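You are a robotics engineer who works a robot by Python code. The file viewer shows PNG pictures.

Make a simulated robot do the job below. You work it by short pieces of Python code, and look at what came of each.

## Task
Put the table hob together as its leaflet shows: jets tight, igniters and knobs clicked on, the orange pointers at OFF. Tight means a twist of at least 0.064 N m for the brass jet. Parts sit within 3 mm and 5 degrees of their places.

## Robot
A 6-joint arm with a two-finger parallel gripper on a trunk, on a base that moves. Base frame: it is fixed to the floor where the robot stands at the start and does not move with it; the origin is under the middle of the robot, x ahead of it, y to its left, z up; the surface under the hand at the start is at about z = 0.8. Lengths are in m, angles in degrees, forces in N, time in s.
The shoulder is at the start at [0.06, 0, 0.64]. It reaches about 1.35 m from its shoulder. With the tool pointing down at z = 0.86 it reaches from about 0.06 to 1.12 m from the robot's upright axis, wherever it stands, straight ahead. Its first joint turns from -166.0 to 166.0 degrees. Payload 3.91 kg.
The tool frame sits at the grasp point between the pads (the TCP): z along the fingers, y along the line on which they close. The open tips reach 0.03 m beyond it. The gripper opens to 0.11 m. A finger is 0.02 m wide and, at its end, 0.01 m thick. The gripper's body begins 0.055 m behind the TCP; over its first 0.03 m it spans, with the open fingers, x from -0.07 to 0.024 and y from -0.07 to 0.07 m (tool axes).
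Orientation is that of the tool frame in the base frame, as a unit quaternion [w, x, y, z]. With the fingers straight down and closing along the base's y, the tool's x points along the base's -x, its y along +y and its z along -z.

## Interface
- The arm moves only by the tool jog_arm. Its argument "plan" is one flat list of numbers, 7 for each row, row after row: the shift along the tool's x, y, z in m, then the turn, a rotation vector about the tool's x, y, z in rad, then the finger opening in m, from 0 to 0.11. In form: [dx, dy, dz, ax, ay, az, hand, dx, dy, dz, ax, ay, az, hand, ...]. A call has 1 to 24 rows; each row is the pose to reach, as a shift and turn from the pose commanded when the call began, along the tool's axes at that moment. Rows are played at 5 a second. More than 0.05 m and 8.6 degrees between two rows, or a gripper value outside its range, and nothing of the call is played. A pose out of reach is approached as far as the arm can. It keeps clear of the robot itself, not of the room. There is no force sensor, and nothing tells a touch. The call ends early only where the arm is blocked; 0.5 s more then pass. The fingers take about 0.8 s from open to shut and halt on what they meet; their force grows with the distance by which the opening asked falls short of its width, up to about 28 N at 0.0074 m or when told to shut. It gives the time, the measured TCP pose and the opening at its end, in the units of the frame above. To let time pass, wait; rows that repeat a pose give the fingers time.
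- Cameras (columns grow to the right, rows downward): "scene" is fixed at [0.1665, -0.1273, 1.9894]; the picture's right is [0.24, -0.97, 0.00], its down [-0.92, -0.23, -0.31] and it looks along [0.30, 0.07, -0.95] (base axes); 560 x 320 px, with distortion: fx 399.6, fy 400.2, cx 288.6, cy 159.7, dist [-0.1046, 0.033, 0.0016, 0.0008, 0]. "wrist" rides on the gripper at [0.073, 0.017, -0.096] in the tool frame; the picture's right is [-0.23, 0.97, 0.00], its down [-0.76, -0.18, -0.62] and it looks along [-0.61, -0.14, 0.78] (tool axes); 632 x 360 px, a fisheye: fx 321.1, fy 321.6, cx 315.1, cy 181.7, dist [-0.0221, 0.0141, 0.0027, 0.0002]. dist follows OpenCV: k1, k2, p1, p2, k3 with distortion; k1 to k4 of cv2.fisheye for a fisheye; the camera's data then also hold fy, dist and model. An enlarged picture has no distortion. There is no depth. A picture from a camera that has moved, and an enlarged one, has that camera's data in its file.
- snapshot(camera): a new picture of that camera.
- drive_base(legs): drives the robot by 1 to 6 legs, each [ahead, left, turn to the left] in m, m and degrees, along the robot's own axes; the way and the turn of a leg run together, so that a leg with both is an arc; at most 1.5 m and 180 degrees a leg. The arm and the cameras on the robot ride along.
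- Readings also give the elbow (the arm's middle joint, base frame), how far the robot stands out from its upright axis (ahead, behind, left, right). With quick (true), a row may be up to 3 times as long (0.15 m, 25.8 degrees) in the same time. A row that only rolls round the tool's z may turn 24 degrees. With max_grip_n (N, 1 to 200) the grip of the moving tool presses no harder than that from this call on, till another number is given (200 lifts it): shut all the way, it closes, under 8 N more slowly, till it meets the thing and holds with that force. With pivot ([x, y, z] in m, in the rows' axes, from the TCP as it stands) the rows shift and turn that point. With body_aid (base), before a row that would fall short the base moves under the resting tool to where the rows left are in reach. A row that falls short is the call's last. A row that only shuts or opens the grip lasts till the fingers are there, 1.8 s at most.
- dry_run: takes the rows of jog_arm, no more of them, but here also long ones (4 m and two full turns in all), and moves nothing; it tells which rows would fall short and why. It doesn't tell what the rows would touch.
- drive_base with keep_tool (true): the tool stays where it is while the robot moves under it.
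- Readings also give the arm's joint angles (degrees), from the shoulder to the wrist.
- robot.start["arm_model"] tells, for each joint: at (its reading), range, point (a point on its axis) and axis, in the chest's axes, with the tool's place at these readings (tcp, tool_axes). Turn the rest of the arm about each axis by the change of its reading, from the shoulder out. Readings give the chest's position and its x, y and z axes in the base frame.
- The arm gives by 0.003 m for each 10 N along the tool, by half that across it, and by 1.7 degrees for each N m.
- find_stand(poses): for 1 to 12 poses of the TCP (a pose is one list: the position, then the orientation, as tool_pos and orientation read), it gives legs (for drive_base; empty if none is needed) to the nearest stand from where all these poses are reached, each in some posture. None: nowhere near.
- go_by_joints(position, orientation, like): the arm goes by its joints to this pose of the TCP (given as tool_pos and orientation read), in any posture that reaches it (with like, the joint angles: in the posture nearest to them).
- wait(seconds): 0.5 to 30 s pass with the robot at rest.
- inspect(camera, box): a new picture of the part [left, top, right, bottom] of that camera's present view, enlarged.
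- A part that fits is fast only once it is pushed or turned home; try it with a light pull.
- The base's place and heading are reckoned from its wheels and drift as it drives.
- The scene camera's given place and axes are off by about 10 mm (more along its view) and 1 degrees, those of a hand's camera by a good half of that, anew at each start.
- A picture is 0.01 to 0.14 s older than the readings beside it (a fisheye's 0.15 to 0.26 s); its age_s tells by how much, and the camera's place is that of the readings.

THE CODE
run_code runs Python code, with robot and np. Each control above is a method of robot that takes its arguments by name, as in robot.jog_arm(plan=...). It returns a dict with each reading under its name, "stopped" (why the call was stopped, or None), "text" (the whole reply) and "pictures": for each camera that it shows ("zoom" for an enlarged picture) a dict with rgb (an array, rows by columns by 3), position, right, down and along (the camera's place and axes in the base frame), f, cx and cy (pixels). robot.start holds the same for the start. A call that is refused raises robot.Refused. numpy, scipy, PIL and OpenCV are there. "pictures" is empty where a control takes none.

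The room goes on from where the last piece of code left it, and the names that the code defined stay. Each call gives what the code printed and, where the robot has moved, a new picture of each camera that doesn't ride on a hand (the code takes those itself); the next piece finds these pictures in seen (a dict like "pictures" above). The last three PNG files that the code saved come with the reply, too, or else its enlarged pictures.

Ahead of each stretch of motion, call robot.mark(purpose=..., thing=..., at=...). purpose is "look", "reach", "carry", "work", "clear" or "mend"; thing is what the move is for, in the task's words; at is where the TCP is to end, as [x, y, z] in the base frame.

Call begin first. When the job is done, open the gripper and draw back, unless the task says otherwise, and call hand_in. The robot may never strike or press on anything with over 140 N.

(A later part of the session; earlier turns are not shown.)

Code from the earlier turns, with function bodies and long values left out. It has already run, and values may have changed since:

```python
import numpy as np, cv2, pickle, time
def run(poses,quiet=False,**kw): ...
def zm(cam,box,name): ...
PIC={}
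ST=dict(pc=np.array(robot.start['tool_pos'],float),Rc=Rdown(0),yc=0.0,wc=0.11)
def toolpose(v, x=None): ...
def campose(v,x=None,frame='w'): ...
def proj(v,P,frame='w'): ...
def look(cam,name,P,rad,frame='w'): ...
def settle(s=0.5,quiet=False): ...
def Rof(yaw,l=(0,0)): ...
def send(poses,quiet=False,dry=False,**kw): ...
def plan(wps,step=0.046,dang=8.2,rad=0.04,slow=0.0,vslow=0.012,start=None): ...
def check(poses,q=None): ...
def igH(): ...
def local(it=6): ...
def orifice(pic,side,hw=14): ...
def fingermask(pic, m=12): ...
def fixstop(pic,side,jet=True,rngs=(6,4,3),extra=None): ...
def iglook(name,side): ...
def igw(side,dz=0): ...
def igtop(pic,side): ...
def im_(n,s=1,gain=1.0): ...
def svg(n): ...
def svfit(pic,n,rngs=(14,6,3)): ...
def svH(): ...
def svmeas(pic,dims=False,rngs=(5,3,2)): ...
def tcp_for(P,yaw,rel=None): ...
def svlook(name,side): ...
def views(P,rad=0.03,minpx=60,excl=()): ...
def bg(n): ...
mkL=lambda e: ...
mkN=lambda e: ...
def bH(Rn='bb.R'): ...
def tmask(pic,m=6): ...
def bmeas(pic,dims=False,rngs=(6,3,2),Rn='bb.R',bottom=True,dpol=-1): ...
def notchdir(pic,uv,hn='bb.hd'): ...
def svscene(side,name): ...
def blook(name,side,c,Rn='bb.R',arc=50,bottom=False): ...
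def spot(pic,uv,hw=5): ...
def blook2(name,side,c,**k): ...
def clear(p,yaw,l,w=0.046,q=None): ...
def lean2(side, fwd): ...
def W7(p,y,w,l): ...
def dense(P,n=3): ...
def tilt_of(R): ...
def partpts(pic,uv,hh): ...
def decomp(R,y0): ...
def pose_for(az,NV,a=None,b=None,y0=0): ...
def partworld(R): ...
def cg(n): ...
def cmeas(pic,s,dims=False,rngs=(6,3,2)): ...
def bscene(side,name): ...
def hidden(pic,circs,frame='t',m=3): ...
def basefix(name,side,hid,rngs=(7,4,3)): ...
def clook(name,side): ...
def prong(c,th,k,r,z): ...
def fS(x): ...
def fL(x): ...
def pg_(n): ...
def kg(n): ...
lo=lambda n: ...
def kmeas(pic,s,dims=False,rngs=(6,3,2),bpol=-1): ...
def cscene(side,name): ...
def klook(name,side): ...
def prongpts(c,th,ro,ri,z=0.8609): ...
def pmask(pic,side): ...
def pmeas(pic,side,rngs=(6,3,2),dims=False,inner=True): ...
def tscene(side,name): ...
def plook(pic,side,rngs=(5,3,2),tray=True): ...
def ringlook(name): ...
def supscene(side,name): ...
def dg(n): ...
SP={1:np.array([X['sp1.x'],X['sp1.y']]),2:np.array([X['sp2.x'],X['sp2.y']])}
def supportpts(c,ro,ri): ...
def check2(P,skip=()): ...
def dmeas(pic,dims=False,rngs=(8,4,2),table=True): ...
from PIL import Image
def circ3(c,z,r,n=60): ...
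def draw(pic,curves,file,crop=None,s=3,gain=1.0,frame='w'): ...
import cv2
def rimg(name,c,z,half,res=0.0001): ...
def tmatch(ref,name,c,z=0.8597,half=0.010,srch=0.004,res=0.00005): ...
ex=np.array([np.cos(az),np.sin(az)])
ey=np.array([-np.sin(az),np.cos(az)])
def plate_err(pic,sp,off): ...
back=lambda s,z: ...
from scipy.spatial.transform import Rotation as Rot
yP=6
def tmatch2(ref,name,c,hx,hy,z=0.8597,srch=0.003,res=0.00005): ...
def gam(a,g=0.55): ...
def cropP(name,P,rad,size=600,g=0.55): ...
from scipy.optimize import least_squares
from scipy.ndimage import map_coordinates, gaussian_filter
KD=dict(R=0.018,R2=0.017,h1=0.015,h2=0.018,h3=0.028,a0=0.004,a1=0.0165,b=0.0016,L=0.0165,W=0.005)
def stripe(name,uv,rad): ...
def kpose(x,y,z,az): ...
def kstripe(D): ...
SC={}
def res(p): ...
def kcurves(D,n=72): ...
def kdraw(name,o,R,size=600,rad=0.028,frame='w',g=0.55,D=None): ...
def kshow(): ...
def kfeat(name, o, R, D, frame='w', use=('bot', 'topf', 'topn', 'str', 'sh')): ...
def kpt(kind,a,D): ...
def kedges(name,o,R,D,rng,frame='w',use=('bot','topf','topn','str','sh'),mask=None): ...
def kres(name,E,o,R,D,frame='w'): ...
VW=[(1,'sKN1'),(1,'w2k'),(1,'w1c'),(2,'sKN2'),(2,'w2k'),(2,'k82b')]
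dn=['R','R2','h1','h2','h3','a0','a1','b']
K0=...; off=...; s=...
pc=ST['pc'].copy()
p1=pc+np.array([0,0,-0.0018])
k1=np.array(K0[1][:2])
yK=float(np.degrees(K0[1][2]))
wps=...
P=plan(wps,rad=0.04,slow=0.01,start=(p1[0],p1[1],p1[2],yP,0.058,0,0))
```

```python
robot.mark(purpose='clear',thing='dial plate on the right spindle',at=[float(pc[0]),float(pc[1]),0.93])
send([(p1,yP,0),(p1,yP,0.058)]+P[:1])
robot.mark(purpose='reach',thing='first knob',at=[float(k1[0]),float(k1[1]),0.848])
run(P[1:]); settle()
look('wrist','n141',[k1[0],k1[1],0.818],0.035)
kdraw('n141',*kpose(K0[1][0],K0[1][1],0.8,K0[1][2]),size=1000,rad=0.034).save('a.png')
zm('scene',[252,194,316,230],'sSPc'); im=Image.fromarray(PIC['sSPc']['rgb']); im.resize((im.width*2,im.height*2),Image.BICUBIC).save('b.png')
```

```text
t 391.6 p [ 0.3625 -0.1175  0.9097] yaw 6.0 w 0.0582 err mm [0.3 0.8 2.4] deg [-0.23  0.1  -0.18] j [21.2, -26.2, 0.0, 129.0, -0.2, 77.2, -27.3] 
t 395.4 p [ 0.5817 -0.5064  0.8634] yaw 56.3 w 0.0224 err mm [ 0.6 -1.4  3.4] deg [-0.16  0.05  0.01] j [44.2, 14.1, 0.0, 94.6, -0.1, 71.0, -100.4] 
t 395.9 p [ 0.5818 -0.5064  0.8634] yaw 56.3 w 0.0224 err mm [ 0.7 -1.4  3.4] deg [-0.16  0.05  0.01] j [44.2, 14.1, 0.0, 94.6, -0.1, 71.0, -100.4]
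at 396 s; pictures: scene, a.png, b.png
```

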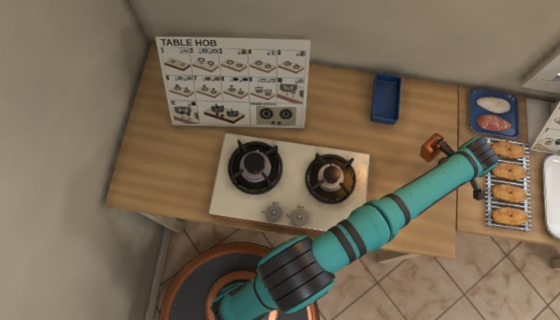

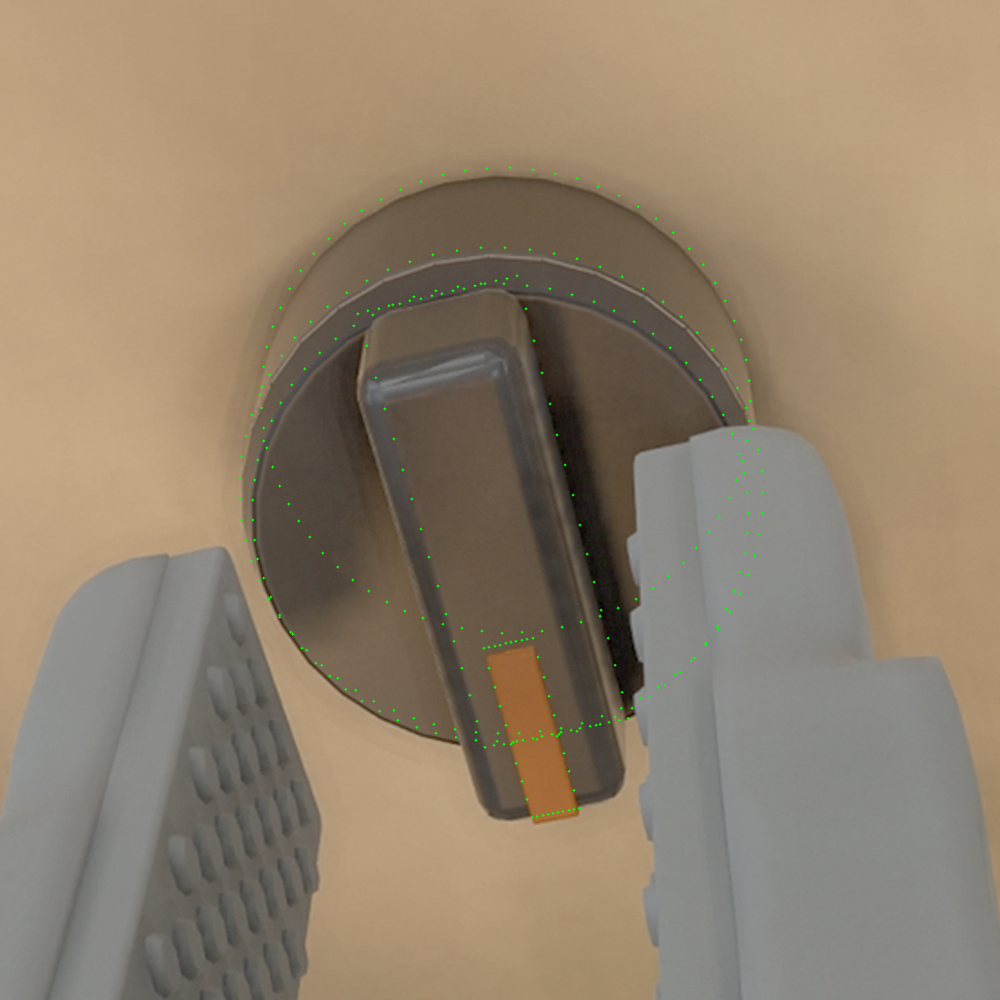

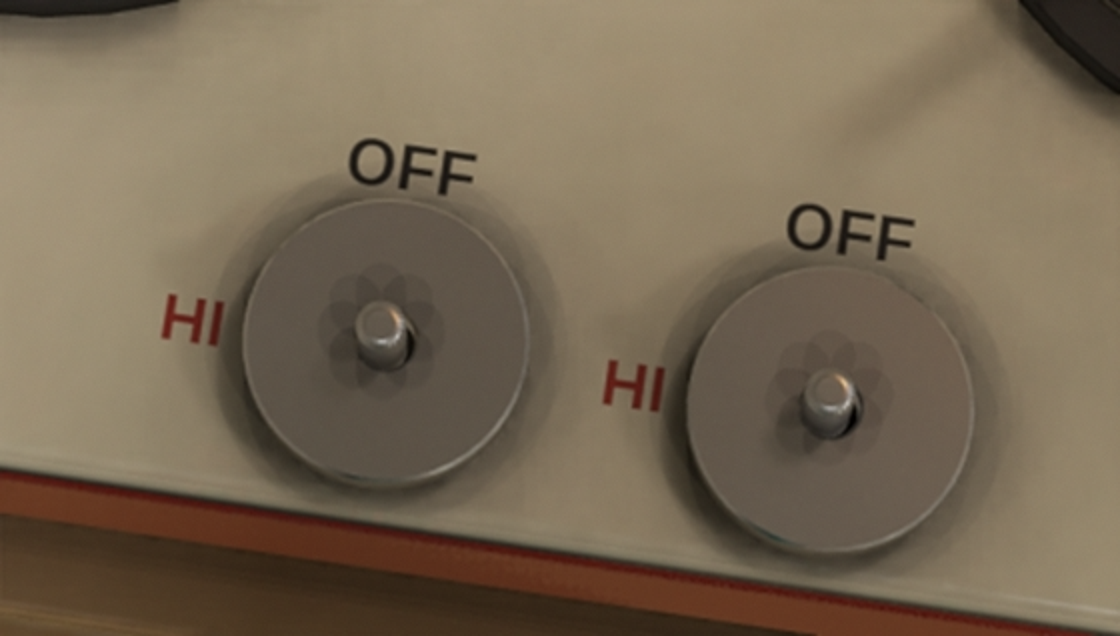

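```python
def fmask(name,w):
    v=PIC[name]; m=np.zeros(v['rgb'].shape[:2],np.uint8)
    for sg in (1,-1):
        for (z0,z1,t,hx) in ((0.012,0.0312,0.0115,0.0112),(-0.04,0.014,0.017,0.0135)):
            B=np.array([[x,sg*y,z] for x in(-hx,hx) for y in (w/2-0.0008,w/2+t) for z in (z0,z1)])
            cv2.fillConvexPoly(m,cv2.convexHull(proj(v,B,'t').astype(np.int32)),1)
    m=cv2.dilate(m,np.ones((7,7),np.uint8))
    return lambda u,kind: m[int(u[1]),int(u[0])]>0
RK0=np.array([[-1,0,0],[0,1,0],[0,0,-1.]])   # knob axes in the tool frame when gripped square
def kmeas(name,o,rv,w,rngs=(1.5,0.7,0.4),use=('bot','topf','topn','str','sh'),st=1.0,show='a.png',rv0=None):
    mk=fmask(name,w); p=np.r_[o,rv]; rv0=np.array(rv if rv0 is None else rv0)
    for rng in rngs:
        E=kedges(name,p[:3],Rot.from_rotvec(p[3:]).as_matrix()@RK0,KD,rng,'t',use,mk)
        f=lambda p:np.r_[kres(name,E,p[:3],Rot.from_rotvec(p[3:]).as_matrix()@RK0,KD,'t')/0.06,(p[3:5]-rv0[:2])/np.radians(st)]
        s=least_squares(f,p,x_scale=[1e-3]*3+[0.02]*3,loss='soft_l1'); p=s.x
    sd=np.sqrt(np.diag(np.linalg.inv(s.jac.T@s.jac)))
    print('knob in tool mm',(p[:3]*1000).round(2),'+-',(sd[:3]*1000).round(2),'deg',np.degrees(p[3:]).round(2),'+-',np.degrees(sd[3:]).round(2),{k:sum(e[0]==k for e in E) for k in use},'med',round(float(np.median(abs(s.fun)))*0.06,3))
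    if show: kdraw(name,p[:3],Rot.from_rotvec(p[3:]).as_matrix()@RK0,size=900,rad=0.032,frame='t').save(show)
    return p
def k_in_tool(name,ow,Rw):
    o,R=toolpose(PIC[name]); return R.T@(ow-o),Rot.from_matrix(R.T@Rw@RK0.T).as_rotvec()
def k_world(name,p):
    o,R=toolpose(PIC[name]); Rk=R@Rot.from_rotvec(p[3:]).as_matrix()@RK0; ow=o+R@p[:3]
    print('knob world',ow.round(4),'pointer az',round(float(np.degrees(np.arctan2(Rk[1,0],Rk[0,0]))),2),'tilt',np.degrees(Rk[:2,2]).round(2)); return ow,Rk
o0,rv0=k_in_tool('n141',*kpose(K0[1][0],K0[1][1],0.8,K0[1][2]))
pk=kmeas('n141',o0,rv0,0.0224,st=0.2); k_world('n141',pk)
```

```text
knob in tool mm [-0.46  1.51 63.28] +- [0.04 0.03 0.12] deg [-0.07  0.11  0.05] +- [0.1  0.08 0.23] {'bot': 27, 'topf': 7, 'topn': 12, 'str': 24, 'sh': 20} med 0.037
knob world [ 0.5813 -0.5047  0.8003] pointer az 56.22 tilt [0.12 0.16]
at 396 s; pictures: a.png
```

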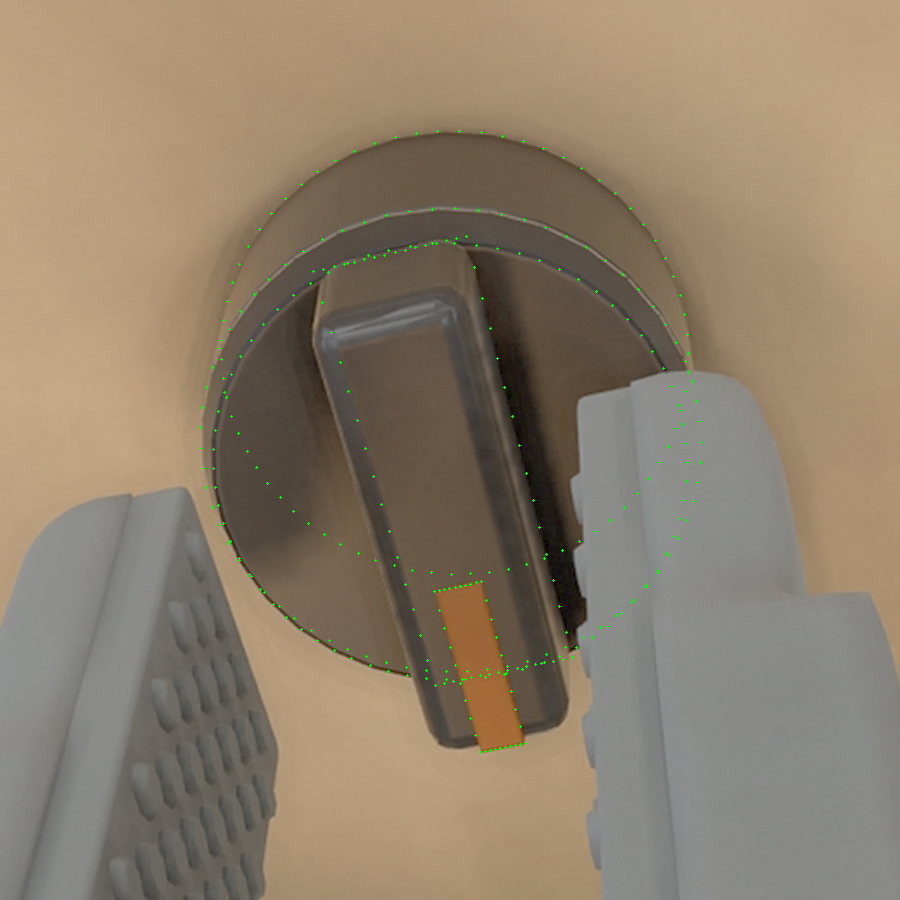

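```python
R=Rof(yK); d=R@np.array([pk[0],pk[1],0]); p0=ST['pc']+d
send([(p0+np.array([0,0,-0.008]),yK,0.022),(p0+np.array([0,0,-0.0138]),yK,0.022)]); settle()
look('wrist','n142',[k1[0],k1[1],0.818],0.03)
o0,rv0=k_in_tool('n142',*kpose(K0[1][0],K0[1][1],0.8,K0[1][2]))
pk=kmeas('n142',o0,rv0,ST['w'],st=0.2); k_world('n142',pk)
```

```text
t 396.9 p [ 0.5818 -0.5046  0.8474] yaw 56.3 w 0.0224 err mm [ 1.7 -0.8  1.2] deg [-0.16  0.05  0.01] j [44.1, 14.3, 0.0, 96.0, -0.1, 69.4, -100.4] 
t 397.4 p [ 0.5818 -0.5045  0.8474] yaw 56.3 w 0.0224 err mm [ 1.7 -0.7  1.2] deg [-0.16  0.05  0.01] j [44.1, 14.3, 0.0, 96.0, -0.1, 69.4, -100.4] 
knob in tool mm [ 0.65 -0.27 48.3 ] +- [0.05 0.03 0.13] deg [-0.17  0.13 -0.11] +- [0.12 0.1  0.29] {'bot': 25, 'topf': 0, 'topn': 8, 'str': 24, 'sh': 17} med 0.031
knob world [ 0.5812 -0.5052  0.7991] pointer az 56.53 tilt [0.33 0.01]
at 397 s; pictures: scene, a.png
```

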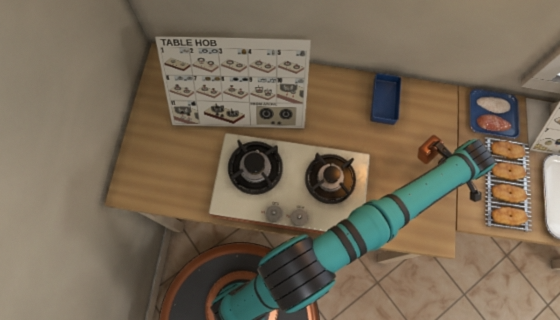

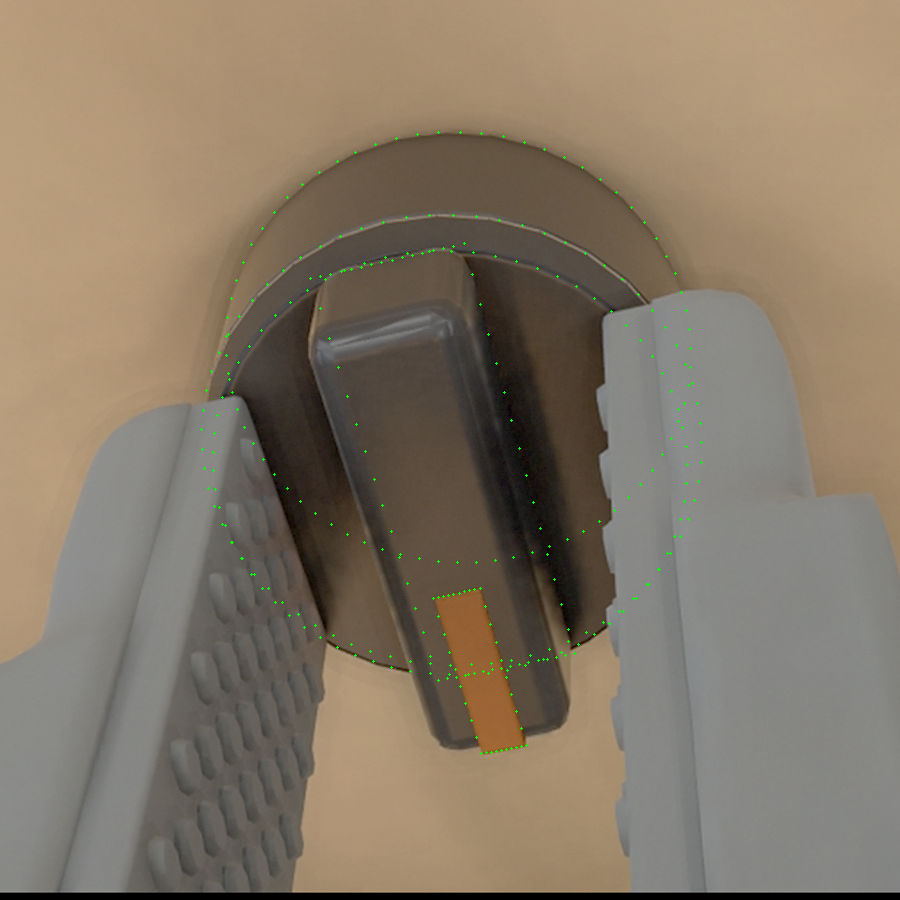

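```python
send([(ST['pc'],yK,0)],max_grip_n=200)
look('wrist','n143',[k1[0],k1[1],0.818],0.03)
pk=kmeas('n143',pk[:3],pk[3:],ST['w'],st=0.5); k_world('n143',pk)
AZ=6.1; print(np.degrees(np.arctan2(*(SP[1]-SP[2])[::-1]))-90)
REL=pk[:3].copy(); yO=AZ
pt=tcp_for([SP[1][0],SP[1][1],0.8814+0.0040],yO,REL); print(pt)
hov=pt+np.array([0,0.0003,-0.0025]); pc=ST['pc'].copy()
wps=[(pc[0]-0.006,pc[1]+0.008,0.895,yK-1,0),(0.400,-0.27,0.955,25,0),(hov[0]+0.002,hov[1]-0.012,0.952,yO,0),(hov[0],hov[1],hov[2],yO,0)]
P=plan(wps,rad=0.04,slow=0.01)
for p in P: print(np.round(p[0],4),round(p[1],1),round(p[2],3),np.round(p[3],2))
check2(P); check(P)
```

```text
t 397.9 p [ 0.5815 -0.5045  0.8474] yaw 56.3 w 0.0089 err mm [ 1.4 -0.7  1.2] deg [-0.16  0.05  0.01] j [44.1, 14.3, 0.0, 96.0, 0.0, 69.5, -100.4] 
knob in tool mm [ 1.65  0.37 46.18] +- [1.9  0.61 4.38] deg [-0.12 -0.17 -4.78] +- [ 0.23  0.53 64.71] {'bot': 29, 'topf': 0, 'topn': 7, 'str': 0, 'sh': 17} med 0.033
knob world [ 0.5799 -0.5056  0.8013] pointer az 61.22 tilt [ 0.15 -0.27]
6.176121955060296
[ 0.35792905 -0.04467536  0.93157956]
[ 0.5776 -0.5005  0.864 ] 55.9 0.0 [0. 0.]
[ 0.5632 -0.4817  0.895 ] 53.4 0.0 [0. 0.]
[ 0.5381 -0.4492  0.9074] 49.0 0.0 [0. 0.]
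[ 0.5123 -0.4157  0.9163] 44.5 0.0 [0. 0.]
[ 0.4865 -0.3822  0.9252] 40.1 0.0 [0. 0.]
[ 0.4607 -0.3487  0.9341] 35.6 0.0 [0. 0.]
[ 0.4349 -0.3152  0.943 ] 31.1 0.0 [0. 0.]
[ 0.4105 -0.2805  0.9511] 26.6 0.0 [0. 0.]
[ 0.3948 -0.2406  0.9544] 22.4 0.0 [0. 0.]
[ 0.3865 -0.1982  0.954 ] 18.6 0.0 [0. 0.]
[ 0.3786 -0.1557  0.9534] 14.9 0.0 [0. 0.]
[ 0.3706 -0.1133  0.9528] 11.1 0.0 [0. 0.]
[ 0.3628 -0.0717  0.9497] 7.6 0.0 [0. 0.]
[ 0.3589 -0.0503  0.938 ] 6.2 0.0 [0. 0.]
[ 0.3579 -0.0444  0.9291] 6.1 0.0 [0. 0.]
{'supL': (0.0555, 'fing', 13.7), 'supS': (0.0434, 'fing', 7.7), 'hob': (0.045, 'fing', 14.0)}
15 rows {'wall': (0.3929, 'fore', 12), 'back': (0.2732, 'copper', 0), 'leaf': (0.2293, 'copper', 14)} j7 -100..-15 end [  8.4 -28.9 128.7  -0.   80.1 -14.5]
at 398 s; pictures: scene, a.png
```

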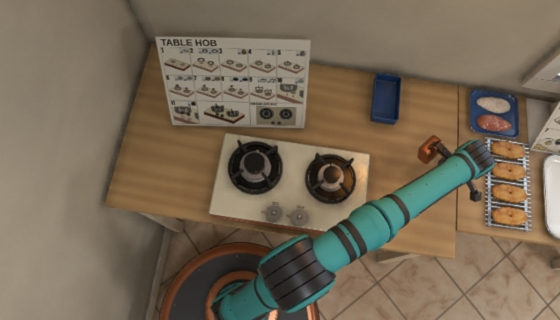

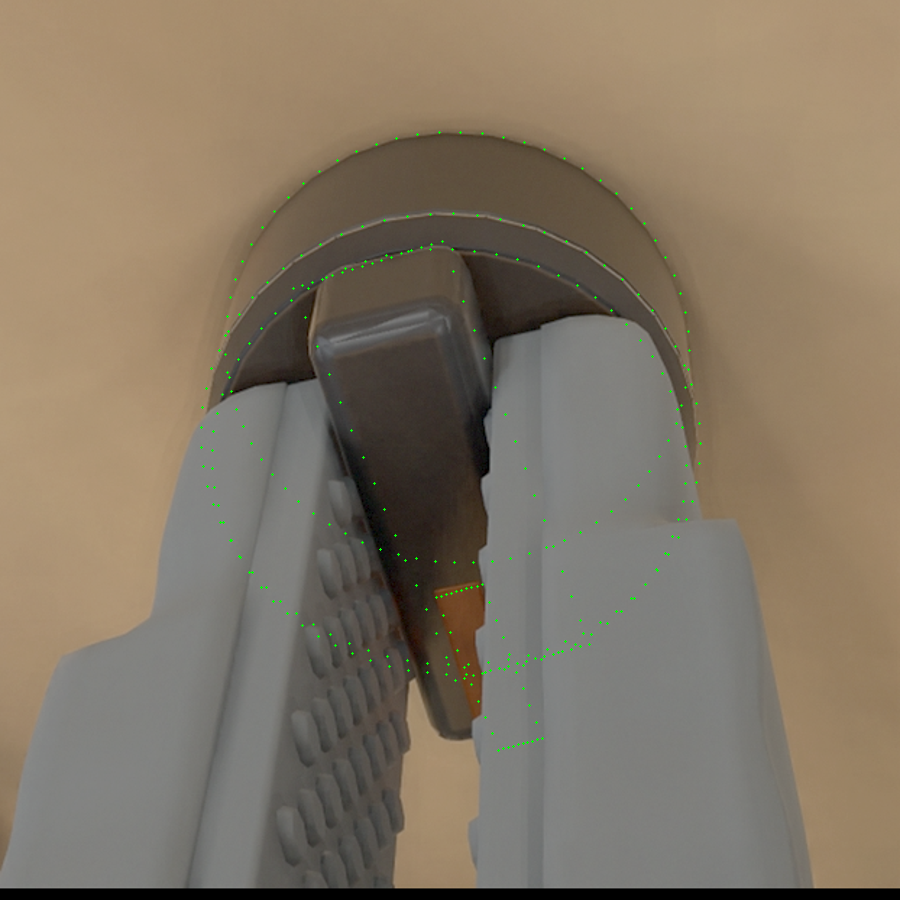

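```python
def kmeas2(name,p0,sig,w,rngs=(1.0,0.5,0.35),use=('bot','topn','str','sh'),show='a.png',start=None):
    mk0=fmask(name,w); p0=np.array(p0); p=p0.copy() if start is None else np.array(start); sig=np.r_[np.array(sig[:3])/1000,np.radians(sig[3:])]
    mk=lambda u,kind: False if kind=='str' else mk0(u,kind)
    for rng in rngs:
        E=kedges(name,p[:3],Rot.from_rotvec(p[3:]).as_matrix()@RK0,KD,rng,'t',use,mk)
        E=[e for e in E if e[0]!='str' or (e[1][0]==2 and e[1][1]>0.3) or (e[1][0]==3 and e[1][1]<0.55)]
        f=lambda p:np.r_[kres(name,E,p[:3],Rot.from_rotvec(p[3:]).as_matrix()@RK0,KD,'t')/0.06,(p-p0)/sig]
        s=least_squares(f,p,x_scale=[1e-3]*3+[0.02]*3,loss='soft_l1'); p=s.x
    sd=np.sqrt(np.diag(np.linalg.inv(s.jac.T@s.jac)))
    print('knob in tool mm',(p[:3]*1000).round(2),'+-',(sd[:3]*1000).round(2),'deg',np.degrees(p[3:]).round(2),'+-',np.degrees(sd[3:]).round(2),{k:sum(e[0]==k for e in E) for k in use},'med',round(float(np.median(abs(s.fun)))*0.06,3))
    if show: kdraw(name,p[:3],Rot.from_rotvec(p[3:]).as_matrix()@RK0,size=900,rad=0.032,frame='t').save(show)
    return p
pk0=np.array([0.0006,0,0.0483,0,0,0])
pk=kmeas2('n143',pk0,[2,0.3,1.0,0.3,0.5,0.5],ST['w']); k_world('n143',pk)
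REL=pk[:3].copy(); yO=6.15
pt=tcp_for([SP[1][0],SP[1][1],0.8814+0.0040],yO,REL); print(pt)
hov=pt+np.array([0,-0.0003,-0.0025])
wps=[(pc[0]-0.006,pc[1]+0.008,0.895,yK-1,0),(0.400,-0.27,0.955,25,0),(hov[0]+0.002,hov[1]-0.012,0.952,yO,0),(hov[0],hov[1],hov[2],yO,0)]
P=plan(wps,rad=0.04,slow=0.01); print(P[-3:])
```

```text
knob in tool mm [ 0.92  0.08 48.54] +- [0.09 0.04 0.28] deg [-0.12  0.29 -0.19] +- [0.11 0.11 0.29] {'bot': 28, 'topn': 7, 'str': 9, 'sh': 17} med 0.022
knob world [ 0.5805 -0.5051  0.799 ] pointer az 56.63 tilt [0.39 0.11]
[ 0.35717481 -0.04447021  0.93393993]
[(array([ 0.36234687, -0.07318136,  0.95017737]), np.float64(7.707615410366779), np.float64(0.0), (np.float64(0.0), np.float64(0.0))), (array([ 0.35828241, -0.05119523,  0.93992868]), np.float64(6.281073101837828), np.float64(0.0), (np.float64(0.0), np.float64(0.0))), (array([ 0.35717481, -0.04477021,  0.93143993]), np.float64(6.15), np.float64(0.0), (np.float64(0.0), np.float64(0.0)))]
at 398 s; pictures: a.png
```

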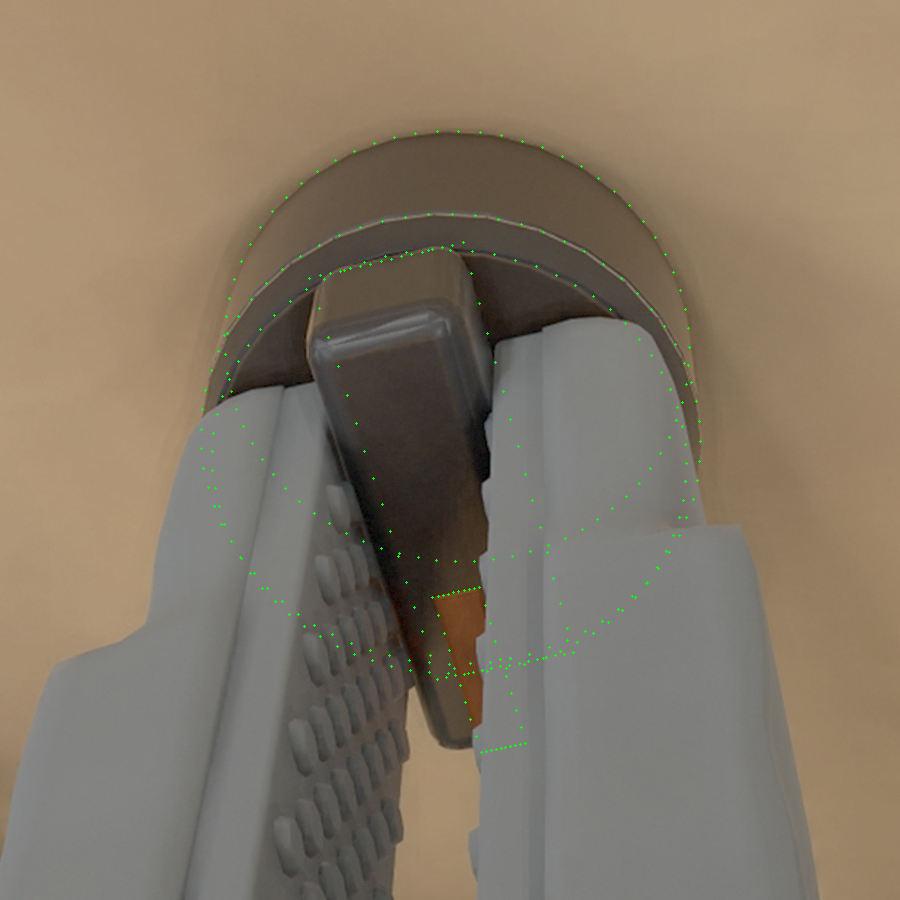

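```python
robot.mark(purpose='carry',thing='first knob to the left spindle',at=[float(pt[0]),float(pt[1]),0.916])
run(P); settle()
look('wrist','n144',[SP[1][0],SP[1][1],0.89],0.04)
look('wrist','n144b',[SP[2][0]+0.01,SP[2][1]+0.005,0.868],0.045)
pk=kmeas2('n144',pk,[2,0.3,0.5,0.3,0.5,0.5],ST['w'],show=None); k_world('n144',pk)
Image.fromarray(gam(PIC['n144']['rgb'],0.7)).resize((948,948),Image.BICUBIC).save('a.png')
draw(PIC['n144b'],[circ3(SP[2],0.8814,0.003),circ3(SP[2],0.8802,0.004)],'b.png',None,1.5)
```

```text
t 402.1 p [ 0.355  -0.0449  0.9372] yaw 6.0 w 0.0089 err mm [-2.2 -0.1  5.8] deg [-0.13  0.22 -0.19] j [8.4, -29.2, 0.0, 127.9, -0.1, 81.5, -14.4] 
t 402.6 p [ 0.3566 -0.0449  0.937 ] yaw 6.0 w 0.0089 err mm [-0.6 -0.1  5.6] deg [-0.13  0.22 -0.19] j [8.4, -29.2, 0.0, 127.9, -0.1, 81.4, -14.4] 
knob in tool mm [ 0.67  0.05 48.86] +- [0.07 0.04 0.23] deg [-0.17  0.31  0.08] +- [0.11 0.1  0.27] {'bot': 27, 'topn': 8, 'str': 9, 'sh': 17} med 0.018
knob world [ 0.3569 -0.0449  0.888 ] pointer az 5.91 tilt [ 0.34 -0.11]
at 403 s; pictures: scene, a.png, b.png
```

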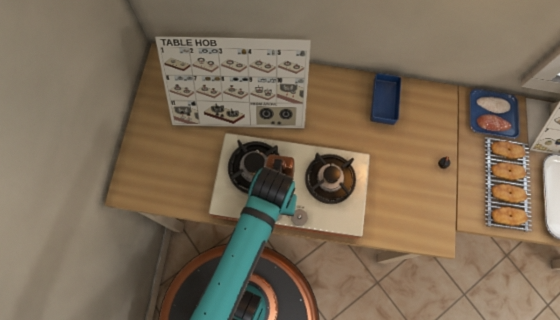

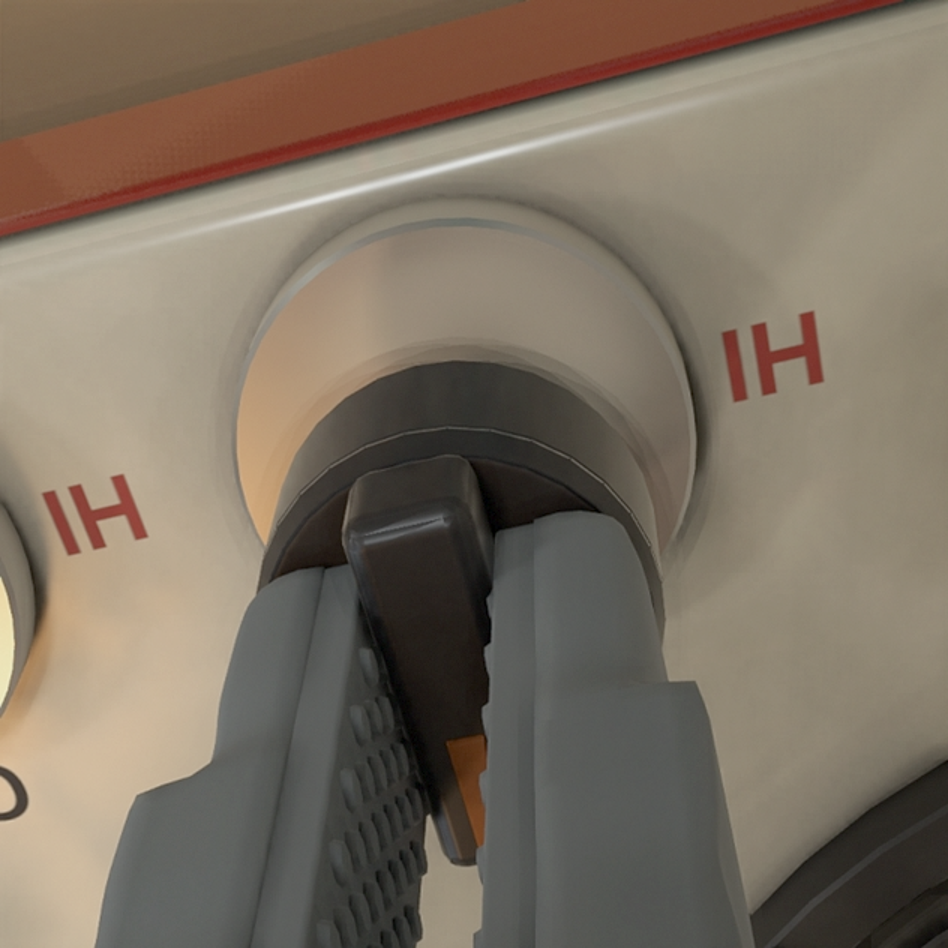

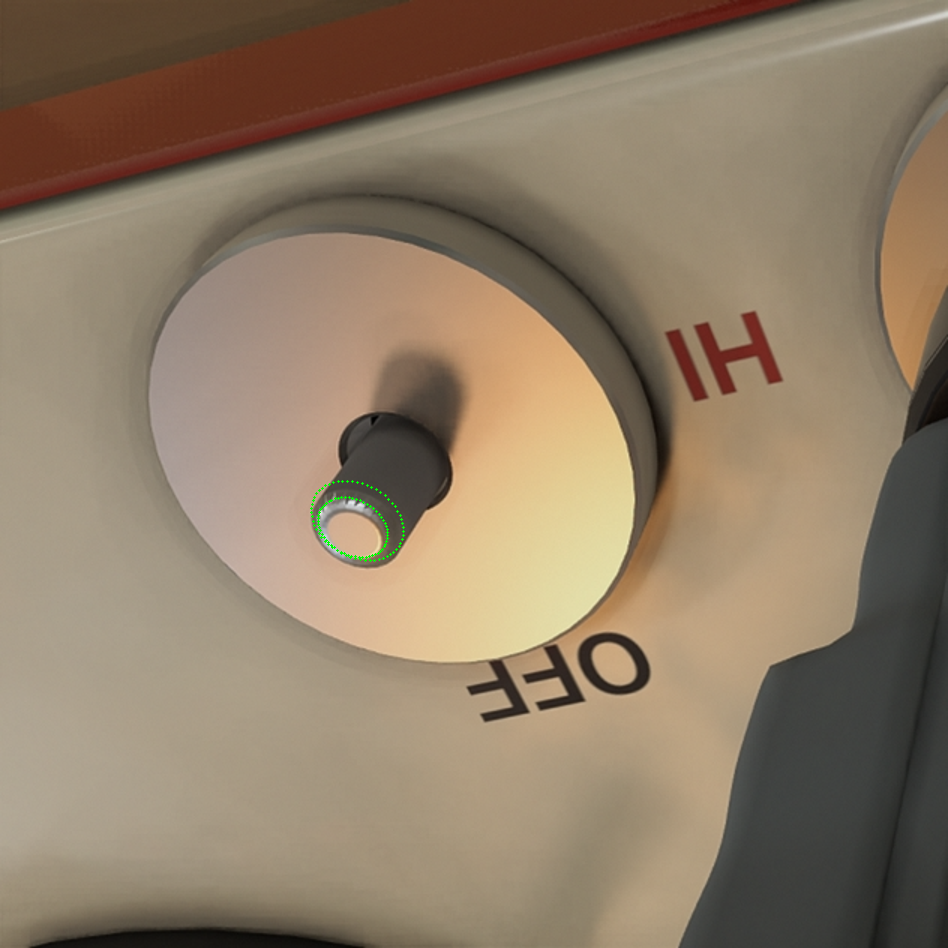

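```python
def hobfix(items):
    A=[];b=[]
    for nm,pic,c,hx,hy in items:
        d,mx=tmatch2('sSP',pic,c,hx,hy); print(nm,(d*1000).round(2),round(mx,3),end=' | ')
        if mx<0.9: continue
        oc,_=campose(PIC[pic]); g=(c-oc[:2])/(oc[2]-0.8597); r=c-(SP[1]+SP[2])/2
        A+=[[1,0,g[0],-r[1]],[0,1,g[1],r[0]]]; b+=list(d)
    A=np.array(A)/0.00007; b=np.array(b)/0.00007
    A=np.vstack([A,[0,0,1/0.0006,0],[0,0,0,1/0.004]]); b=np.r_[b,0,0]
    t=np.linalg.lstsq(A,b,rcond=None)[0]; print('\nhob offset mm',(t[:3]*1000).round(2),'yaw',round(float(np.degrees(t[3])),2)); return t
def knob_err(name,pk,sp,t):
    ow,Rk=k_world(name,pk); r=SP[sp]-(SP[1]+SP[2])/2
    tg=SP[sp]+t[:2]+t[3]*np.array([-r[1],r[0]])
    print('need mm',((tg-ow[:2])*1000).round(2),'knob bottom over spindle top',round((ow[2]-0.8814-t[2])*1000,2),'over plate',round((ow[2]-0.8673-t[2])*1000,2),'cmd',ST['pc'].round(4),'read',ST['p'])
    return tg-ow[:2]
HI=lambda i:np.array(SP[i])+0.031*ey
OFF=lambda i:np.array(SP[i])+0.033*ex
t=hobfix([('HI1','n144',HI(1),0.006,0.005),('HI2','n144',HI(2),0.006,0.005),('HI2b','n144b',HI(2),0.006,0.005),('OFF2','n144b',OFF(2),0.003,0.010)])
e=knob_err('n144',pk,1,t)
```

```text
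HI1 [ 1.1  -0.75] 0.983 | HI2 [ 0.95 -0.45] 0.986 | HI2b [ 0.9  -0.45] 0.986 | OFF2 [ 0.8 -0.4] 0.992 | 
hob offset mm [ 1.23 -0.67 -0.67] yaw -0.08
knob world [ 0.3569 -0.0449  0.888 ] pointer az 5.91 tilt [ 0.34 -0.11]
need mm [ 0.62 -0.24] knob bottom over spindle top 7.25 over plate 21.35 cmd [ 0.3572 -0.0448  0.9314] read [ 0.3566 -0.0449  0.937 ]
at 403 s; pictures: none, as the robot has not moved
```

```python
pc=ST['pc']+np.array([0.0,-0.0003,-0.0048])
send([(pc,yO,0)]); settle()
look('wrist','n145',[SP[1][0],SP[1][1],0.887],0.04)
look('wrist','n145b',[SP[2][0]+0.01,SP[2][1]+0.005,0.868],0.045)
t=hobfix([('HI1','n145',HI(1),0.006,0.005),('HI2b','n145b',HI(2),0.006,0.005),('OFF2','n145b',OFF(2),0.003,0.010)])
e=knob_err('n145',pk,1,t)
```

```text
t 403.2 p [ 0.3551 -0.0443  0.9315] yaw 6.0 w 0.0089 err mm [-2.1  0.8  4.9] deg [-0.13  0.22 -0.19] j [8.5, -29.2, 0.0, 128.4, -0.1, 80.8, -14.5] 
t 403.7 p [ 0.355  -0.0444  0.9315] yaw 6.0 w 0.0089 err mm [-2.2  0.7  4.9] deg [-0.13  0.22 -0.19] j [8.5, -29.2, 0.0, 128.5, -0.1, 80.8, -14.5] 
HI1 [-0.5 -0.2] 0.987 | HI2b [-0.65 -0.15] 0.985 | OFF2 [-0.7  -0.15] 0.991 | 
hob offset mm [-0.55 -0.19 -0.17] yaw -0.08
knob world [ 0.3549 -0.0447  0.8831] pointer az 5.91 tilt [ 0.4 -0.1]
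need mm [ 0.9  -0.01] knob bottom over spindle top 1.87 over plate 15.97 cmd [ 0.3572 -0.0451  0.9266] read [ 0.355  -0.0444  0.9315]
at 404 s; pictures: scene, 982_zoom.png, 983_zoom.png
```

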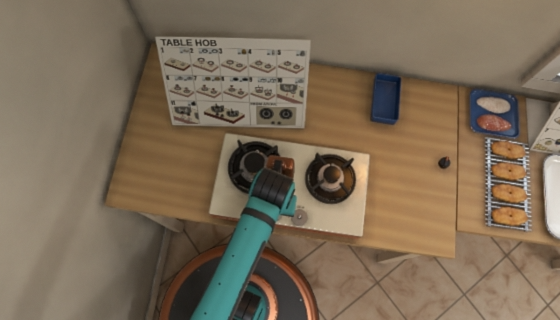

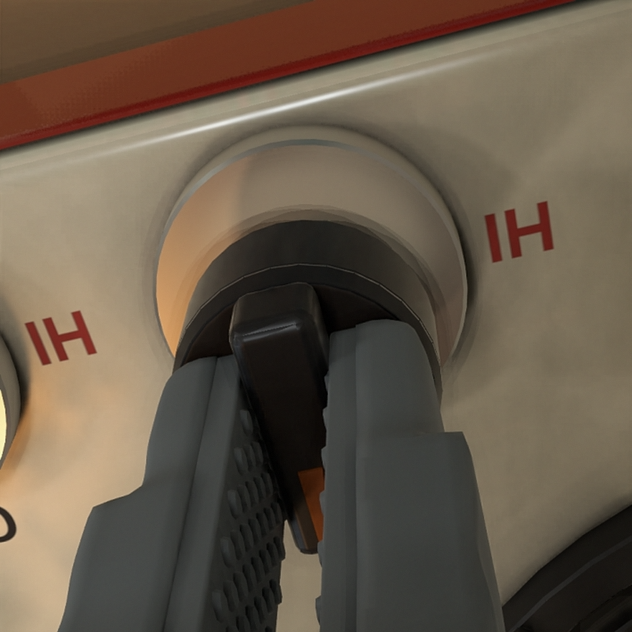

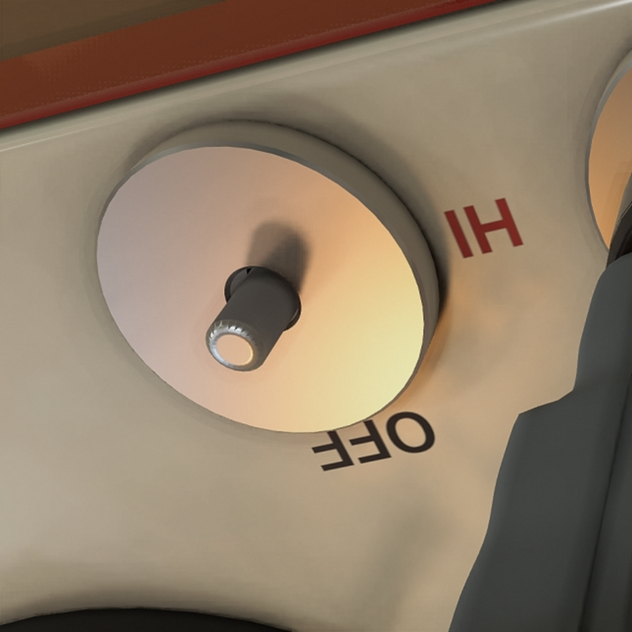

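```python
p0=ST['pc']+np.array([0.0007,0,0])
send([(p0+np.array([0,0,-dz]),yO,0) for dz in (0.001,0.004,0.008,0.012,0.0150)]); settle()
look('wrist','n146',[SP[1][0],SP[1][1],0.877],0.04)
look('wrist','n146b',[SP[2][0]+0.01,SP[2][1]+0.005,0.868],0.045)
pk2=kmeas2('n146',pk,[2,0.3,0.5,0.3,0.5,0.5],ST['w'],show='a.png')
t=hobfix([('HI1','n146',HI(1),0.006,0.005),('HI2b','n146b',HI(2),0.006,0.005),('OFF2','n146b',OFF(2),0.003,0.010)])
e=knob_err('n146',pk2,1,t)
```

```text
t 405.2 p [ 0.3567 -0.0427  0.9169] yaw 6.0 w 0.0089 err mm [-1.2  2.4  5.3] deg [-0.01  0.11 -0.19] j [8.6, -28.9, 0.0, 129.9, -0.1, 79.0, -14.6] 
t 405.7 p [ 0.3567 -0.0427  0.9169] yaw 6.0 w 0.0089 err mm [-1.2  2.4  5.3] deg [-0.01  0.23 -0.19] j [8.6, -28.9, 0.0, 129.9, 0.0, 79.1, -14.6] 
knob in tool mm [ 0.91  0.33 48.48] +- [0.11 0.05 0.34] deg [-0.66  0.56 -0.01] +- [0.15 0.12 0.27] {'bot': 27, 'topn': 8, 'str': 9, 'sh': 17} med 0.031
HI1 [0.4 0.8] 0.984 | HI2b [0.25 0.6 ] 0.985 | OFF2 [0.35 0.5 ] 0.992 | 
hob offset mm [0.12 0.75 0.37] yaw -0.09
knob world [ 0.3561 -0.0436  0.8684] pointer az 6.01 tilt [ 0.73 -0.61]
need mm [ 0.33 -0.14] knob bottom over spindle top -13.42 over plate 0.68 cmd [ 0.3579 -0.0451  0.9116] read [ 0.3567 -0.0427  0.9169]
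at 406 s; pictures: scene, a.png
```

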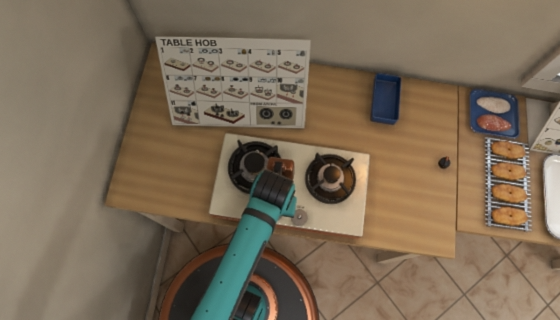

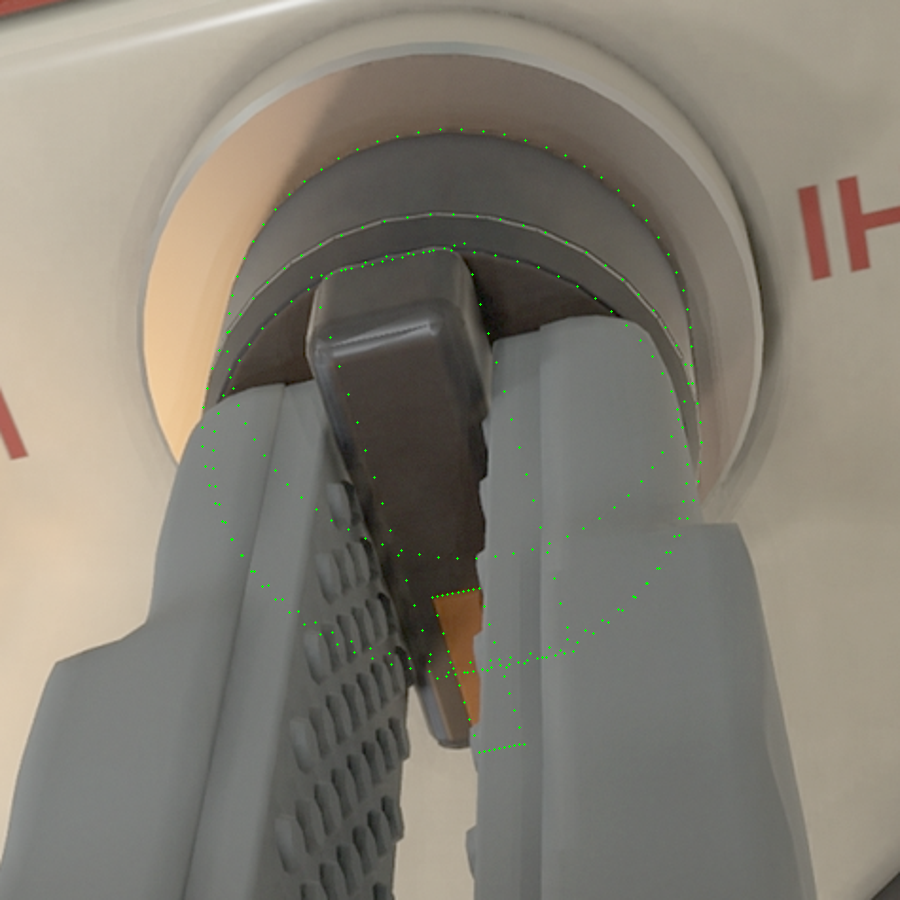

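```python
robot.mark(purpose='work',thing='press the first knob home',at=[0.3570,-0.0445,0.915])
p0=ST['pc'].copy(); p0[1]+=0.0005
send([(np.array([p0[0],p0[1],z]),yO,0) for z in (0.9085,0.9055,0.9025,0.9005,0.9005)])
look('wrist','n147',[SP[1][0],SP[1][1],0.877],0.04)
look('wrist','n147b',[SP[2][0]+0.01,SP[2][1]+0.005,0.868],0.045)
pk2=kmeas2('n147',pk,[2,0.3,0.8,0.3,0.5,0.5],ST['w'],show='a.png')
t=hobfix([('HI1','n147',HI(1),0.006,0.005),('HI2b','n147b',HI(2),0.006,0.005),('OFF2','n147b',OFF(2),0.003,0.010)])
e=knob_err('n147',pk2,1,t)
```

```text
t 406.7 p [ 0.3566 -0.0426  0.9169] yaw 6.0 w 0.0089 err mm [-1.3  2.  16.4] deg [-0.11 -0.01 -0.19] j [8.5, -28.9, 0.0, 130.0, -0.1, 78.9, -14.5] 
knob in tool mm [ 0.96  0.32 48.37] +- [0.14 0.06 0.46] deg [-0.69  0.55 -0.09] +- [0.16 0.13 0.28] {'bot': 28, 'topn': 8, 'str': 9, 'sh': 17} med 0.037
HI1 [-0.2  0.7] 0.983 | HI2b [-0.3   0.75] 0.986 | OFF2 [-0.35  0.75] 0.993 | 
hob offset mm [-0.22  0.71 -0.14] yaw -0.06
knob world [ 0.3557 -0.0436  0.8679] pointer az 6.09 tilt [ 0.55 -0.57]
need mm [ 0.37 -0.17] knob bottom over spindle top -13.33 over plate 0.77 cmd [ 0.3579 -0.0446  0.9005] read [ 0.3566 -0.0426  0.9169]
at 407 s; pictures: scene, a.png
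```

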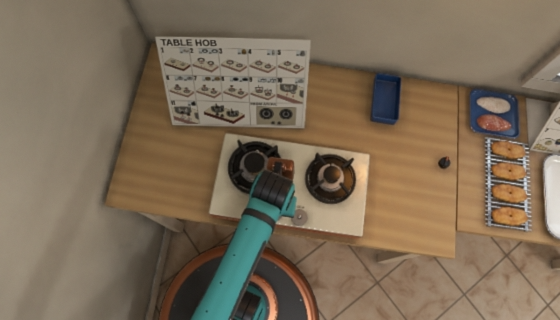

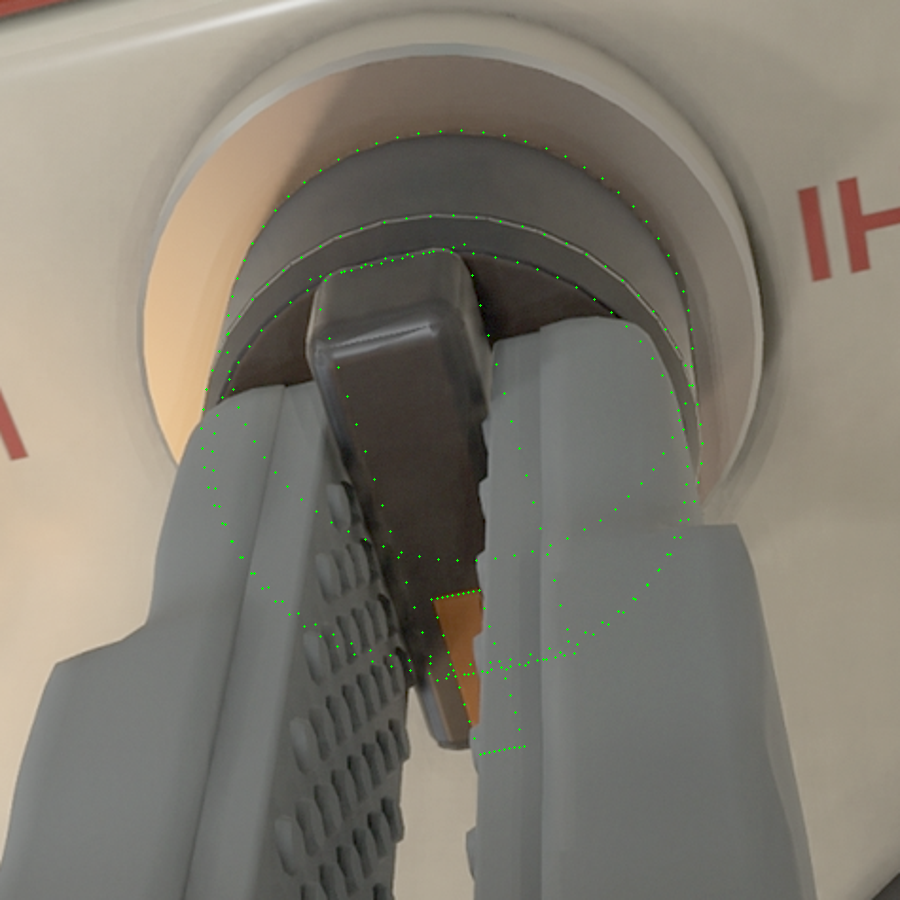

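```python
robot.mark(purpose='work',thing='light pull on the first knob',at=[0.3567,-0.0432,0.922])
q=np.array([0.3574,-0.0441,0.9118])
send([(np.array([q[0],q[1],0.906]),yO,0),(q,yO,0)])
send([(q,yO,0)],max_grip_n=1.5); settle()
send([(q+np.array([0,0,dz]),yO,0) for dz in (0.003,0.006,0.0085)]); settle()
look('wrist','n148',[SP[1][0],SP[1][1],0.877],0.04)
look('wrist','n148b',[SP[2][0]+0.01,SP[2][1]+0.005,0.868],0.045)
t=hobfix([('HI1','n148',HI(1),0.006,0.005),('HI2b','n148b',HI(2),0.006,0.005),('OFF2','n148b',OFF(2),0.003,0.010)])
Image.fromarray(np.hstack([gam(PIC['n147']['rgb'],0.7),gam(PIC['n148']['rgb'],0.7)])).save('a.png')
```

```text
t 407.5 p [ 0.3567 -0.0426  0.9169] yaw 6.0 w 0.0089 err mm [-0.7  1.5  5.1] deg [-0.12  0.11 -0.19] j [8.4, -28.9, 0.0, 130.0, -0.2, 79.0, -14.4] 
t 408.1 p [ 0.3567 -0.0425  0.9169] yaw 6.1 w 0.0095 err mm [-0.7  1.6  5.1] deg [-0.35  0.1  -0.08] j [8.3, -28.9, 0.0, 130.0, -0.3, 79.0, -14.2] 
t 408.6 p [ 0.3567 -0.0425  0.9169] yaw 6.1 w 0.0096 err mm [-0.7  1.6  5.1] deg [-0.35  0.1  -0.08] j [8.2, -28.9, 0.0, 130.0, -0.4, 79.0, -14.2] 
t 409.9 p [ 0.3571 -0.0431  0.9249] yaw 5.8 w 0.0097 err mm [-0.3  1.   4.6] deg [-0.01  0.11 -0.31] j [8.3, -28.9, 0.0, 129.2, 0.0, 79.9, -14.3] 
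t 410.4 p [ 0.3572 -0.0431  0.925 ] yaw 5.8 w 0.0097 err mm [-0.2  1.   4.7] deg [ 0.11  0.12 -0.31] j [8.3, -28.9, 0.0, 129.2, 0.0, 79.9, -14.3] 
HI1 [-0.2  -0.15] 0.983 | HI2b [-0.1 -0.4] 0.984 | OFF2 [ 0.15 -0.55] 0.991 | 
hob offset mm [-0.4  -0.2   0.72] yaw 0.07
at 410 s; pictures: scene, a.png
```

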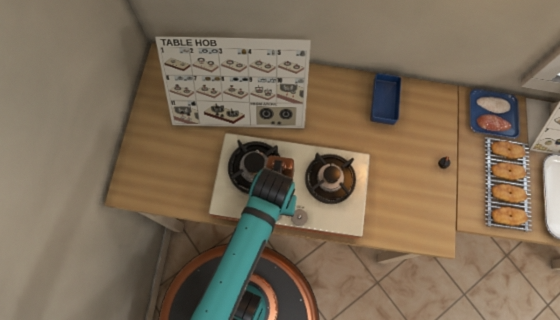

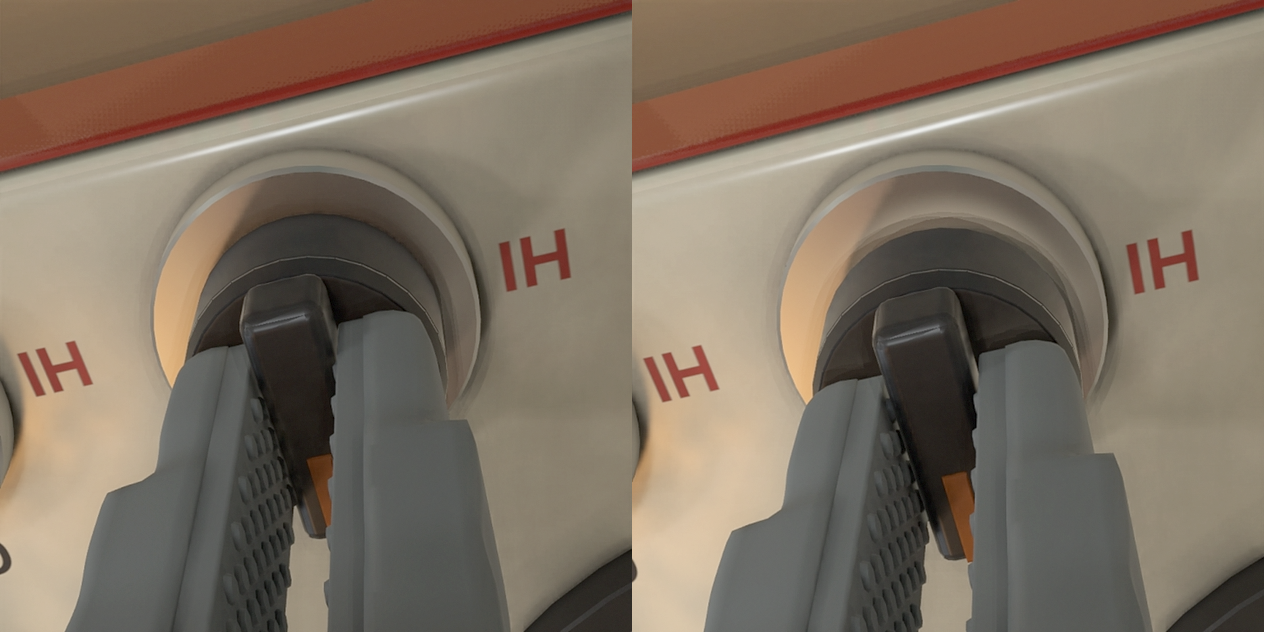

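```python
st=pk2.copy(); st[2]+=0.0042; st[0]+=0.0
pk3=kmeas2('n148',st,[2,0.3,3,0.5,1.5,1.0],ST['w'],rngs=(2,1,0.5,0.35),show='a.png')
e=knob_err('n148',pk3,1,t)
```

```text
knob in tool mm [ 1.87 -0.32 51.23] +- [0.09 0.06 0.31] deg [ 0.4   0.63 -0.76] +- [0.18 0.17 0.32] {'bot': 23, 'topn': 10, 'str': 9, 'sh': 19} med 0.04
knob world [ 0.3558 -0.0439  0.8731] pointer az 6.78 tilt [0.67 0.42]
need mm [ 0.02 -0.83] knob bottom over spindle top -9.0 over plate 5.1 cmd [ 0.3574 -0.0441  0.9203] read [ 0.3572 -0.0431  0.925 ]
at 410 s; pictures: a.png
```

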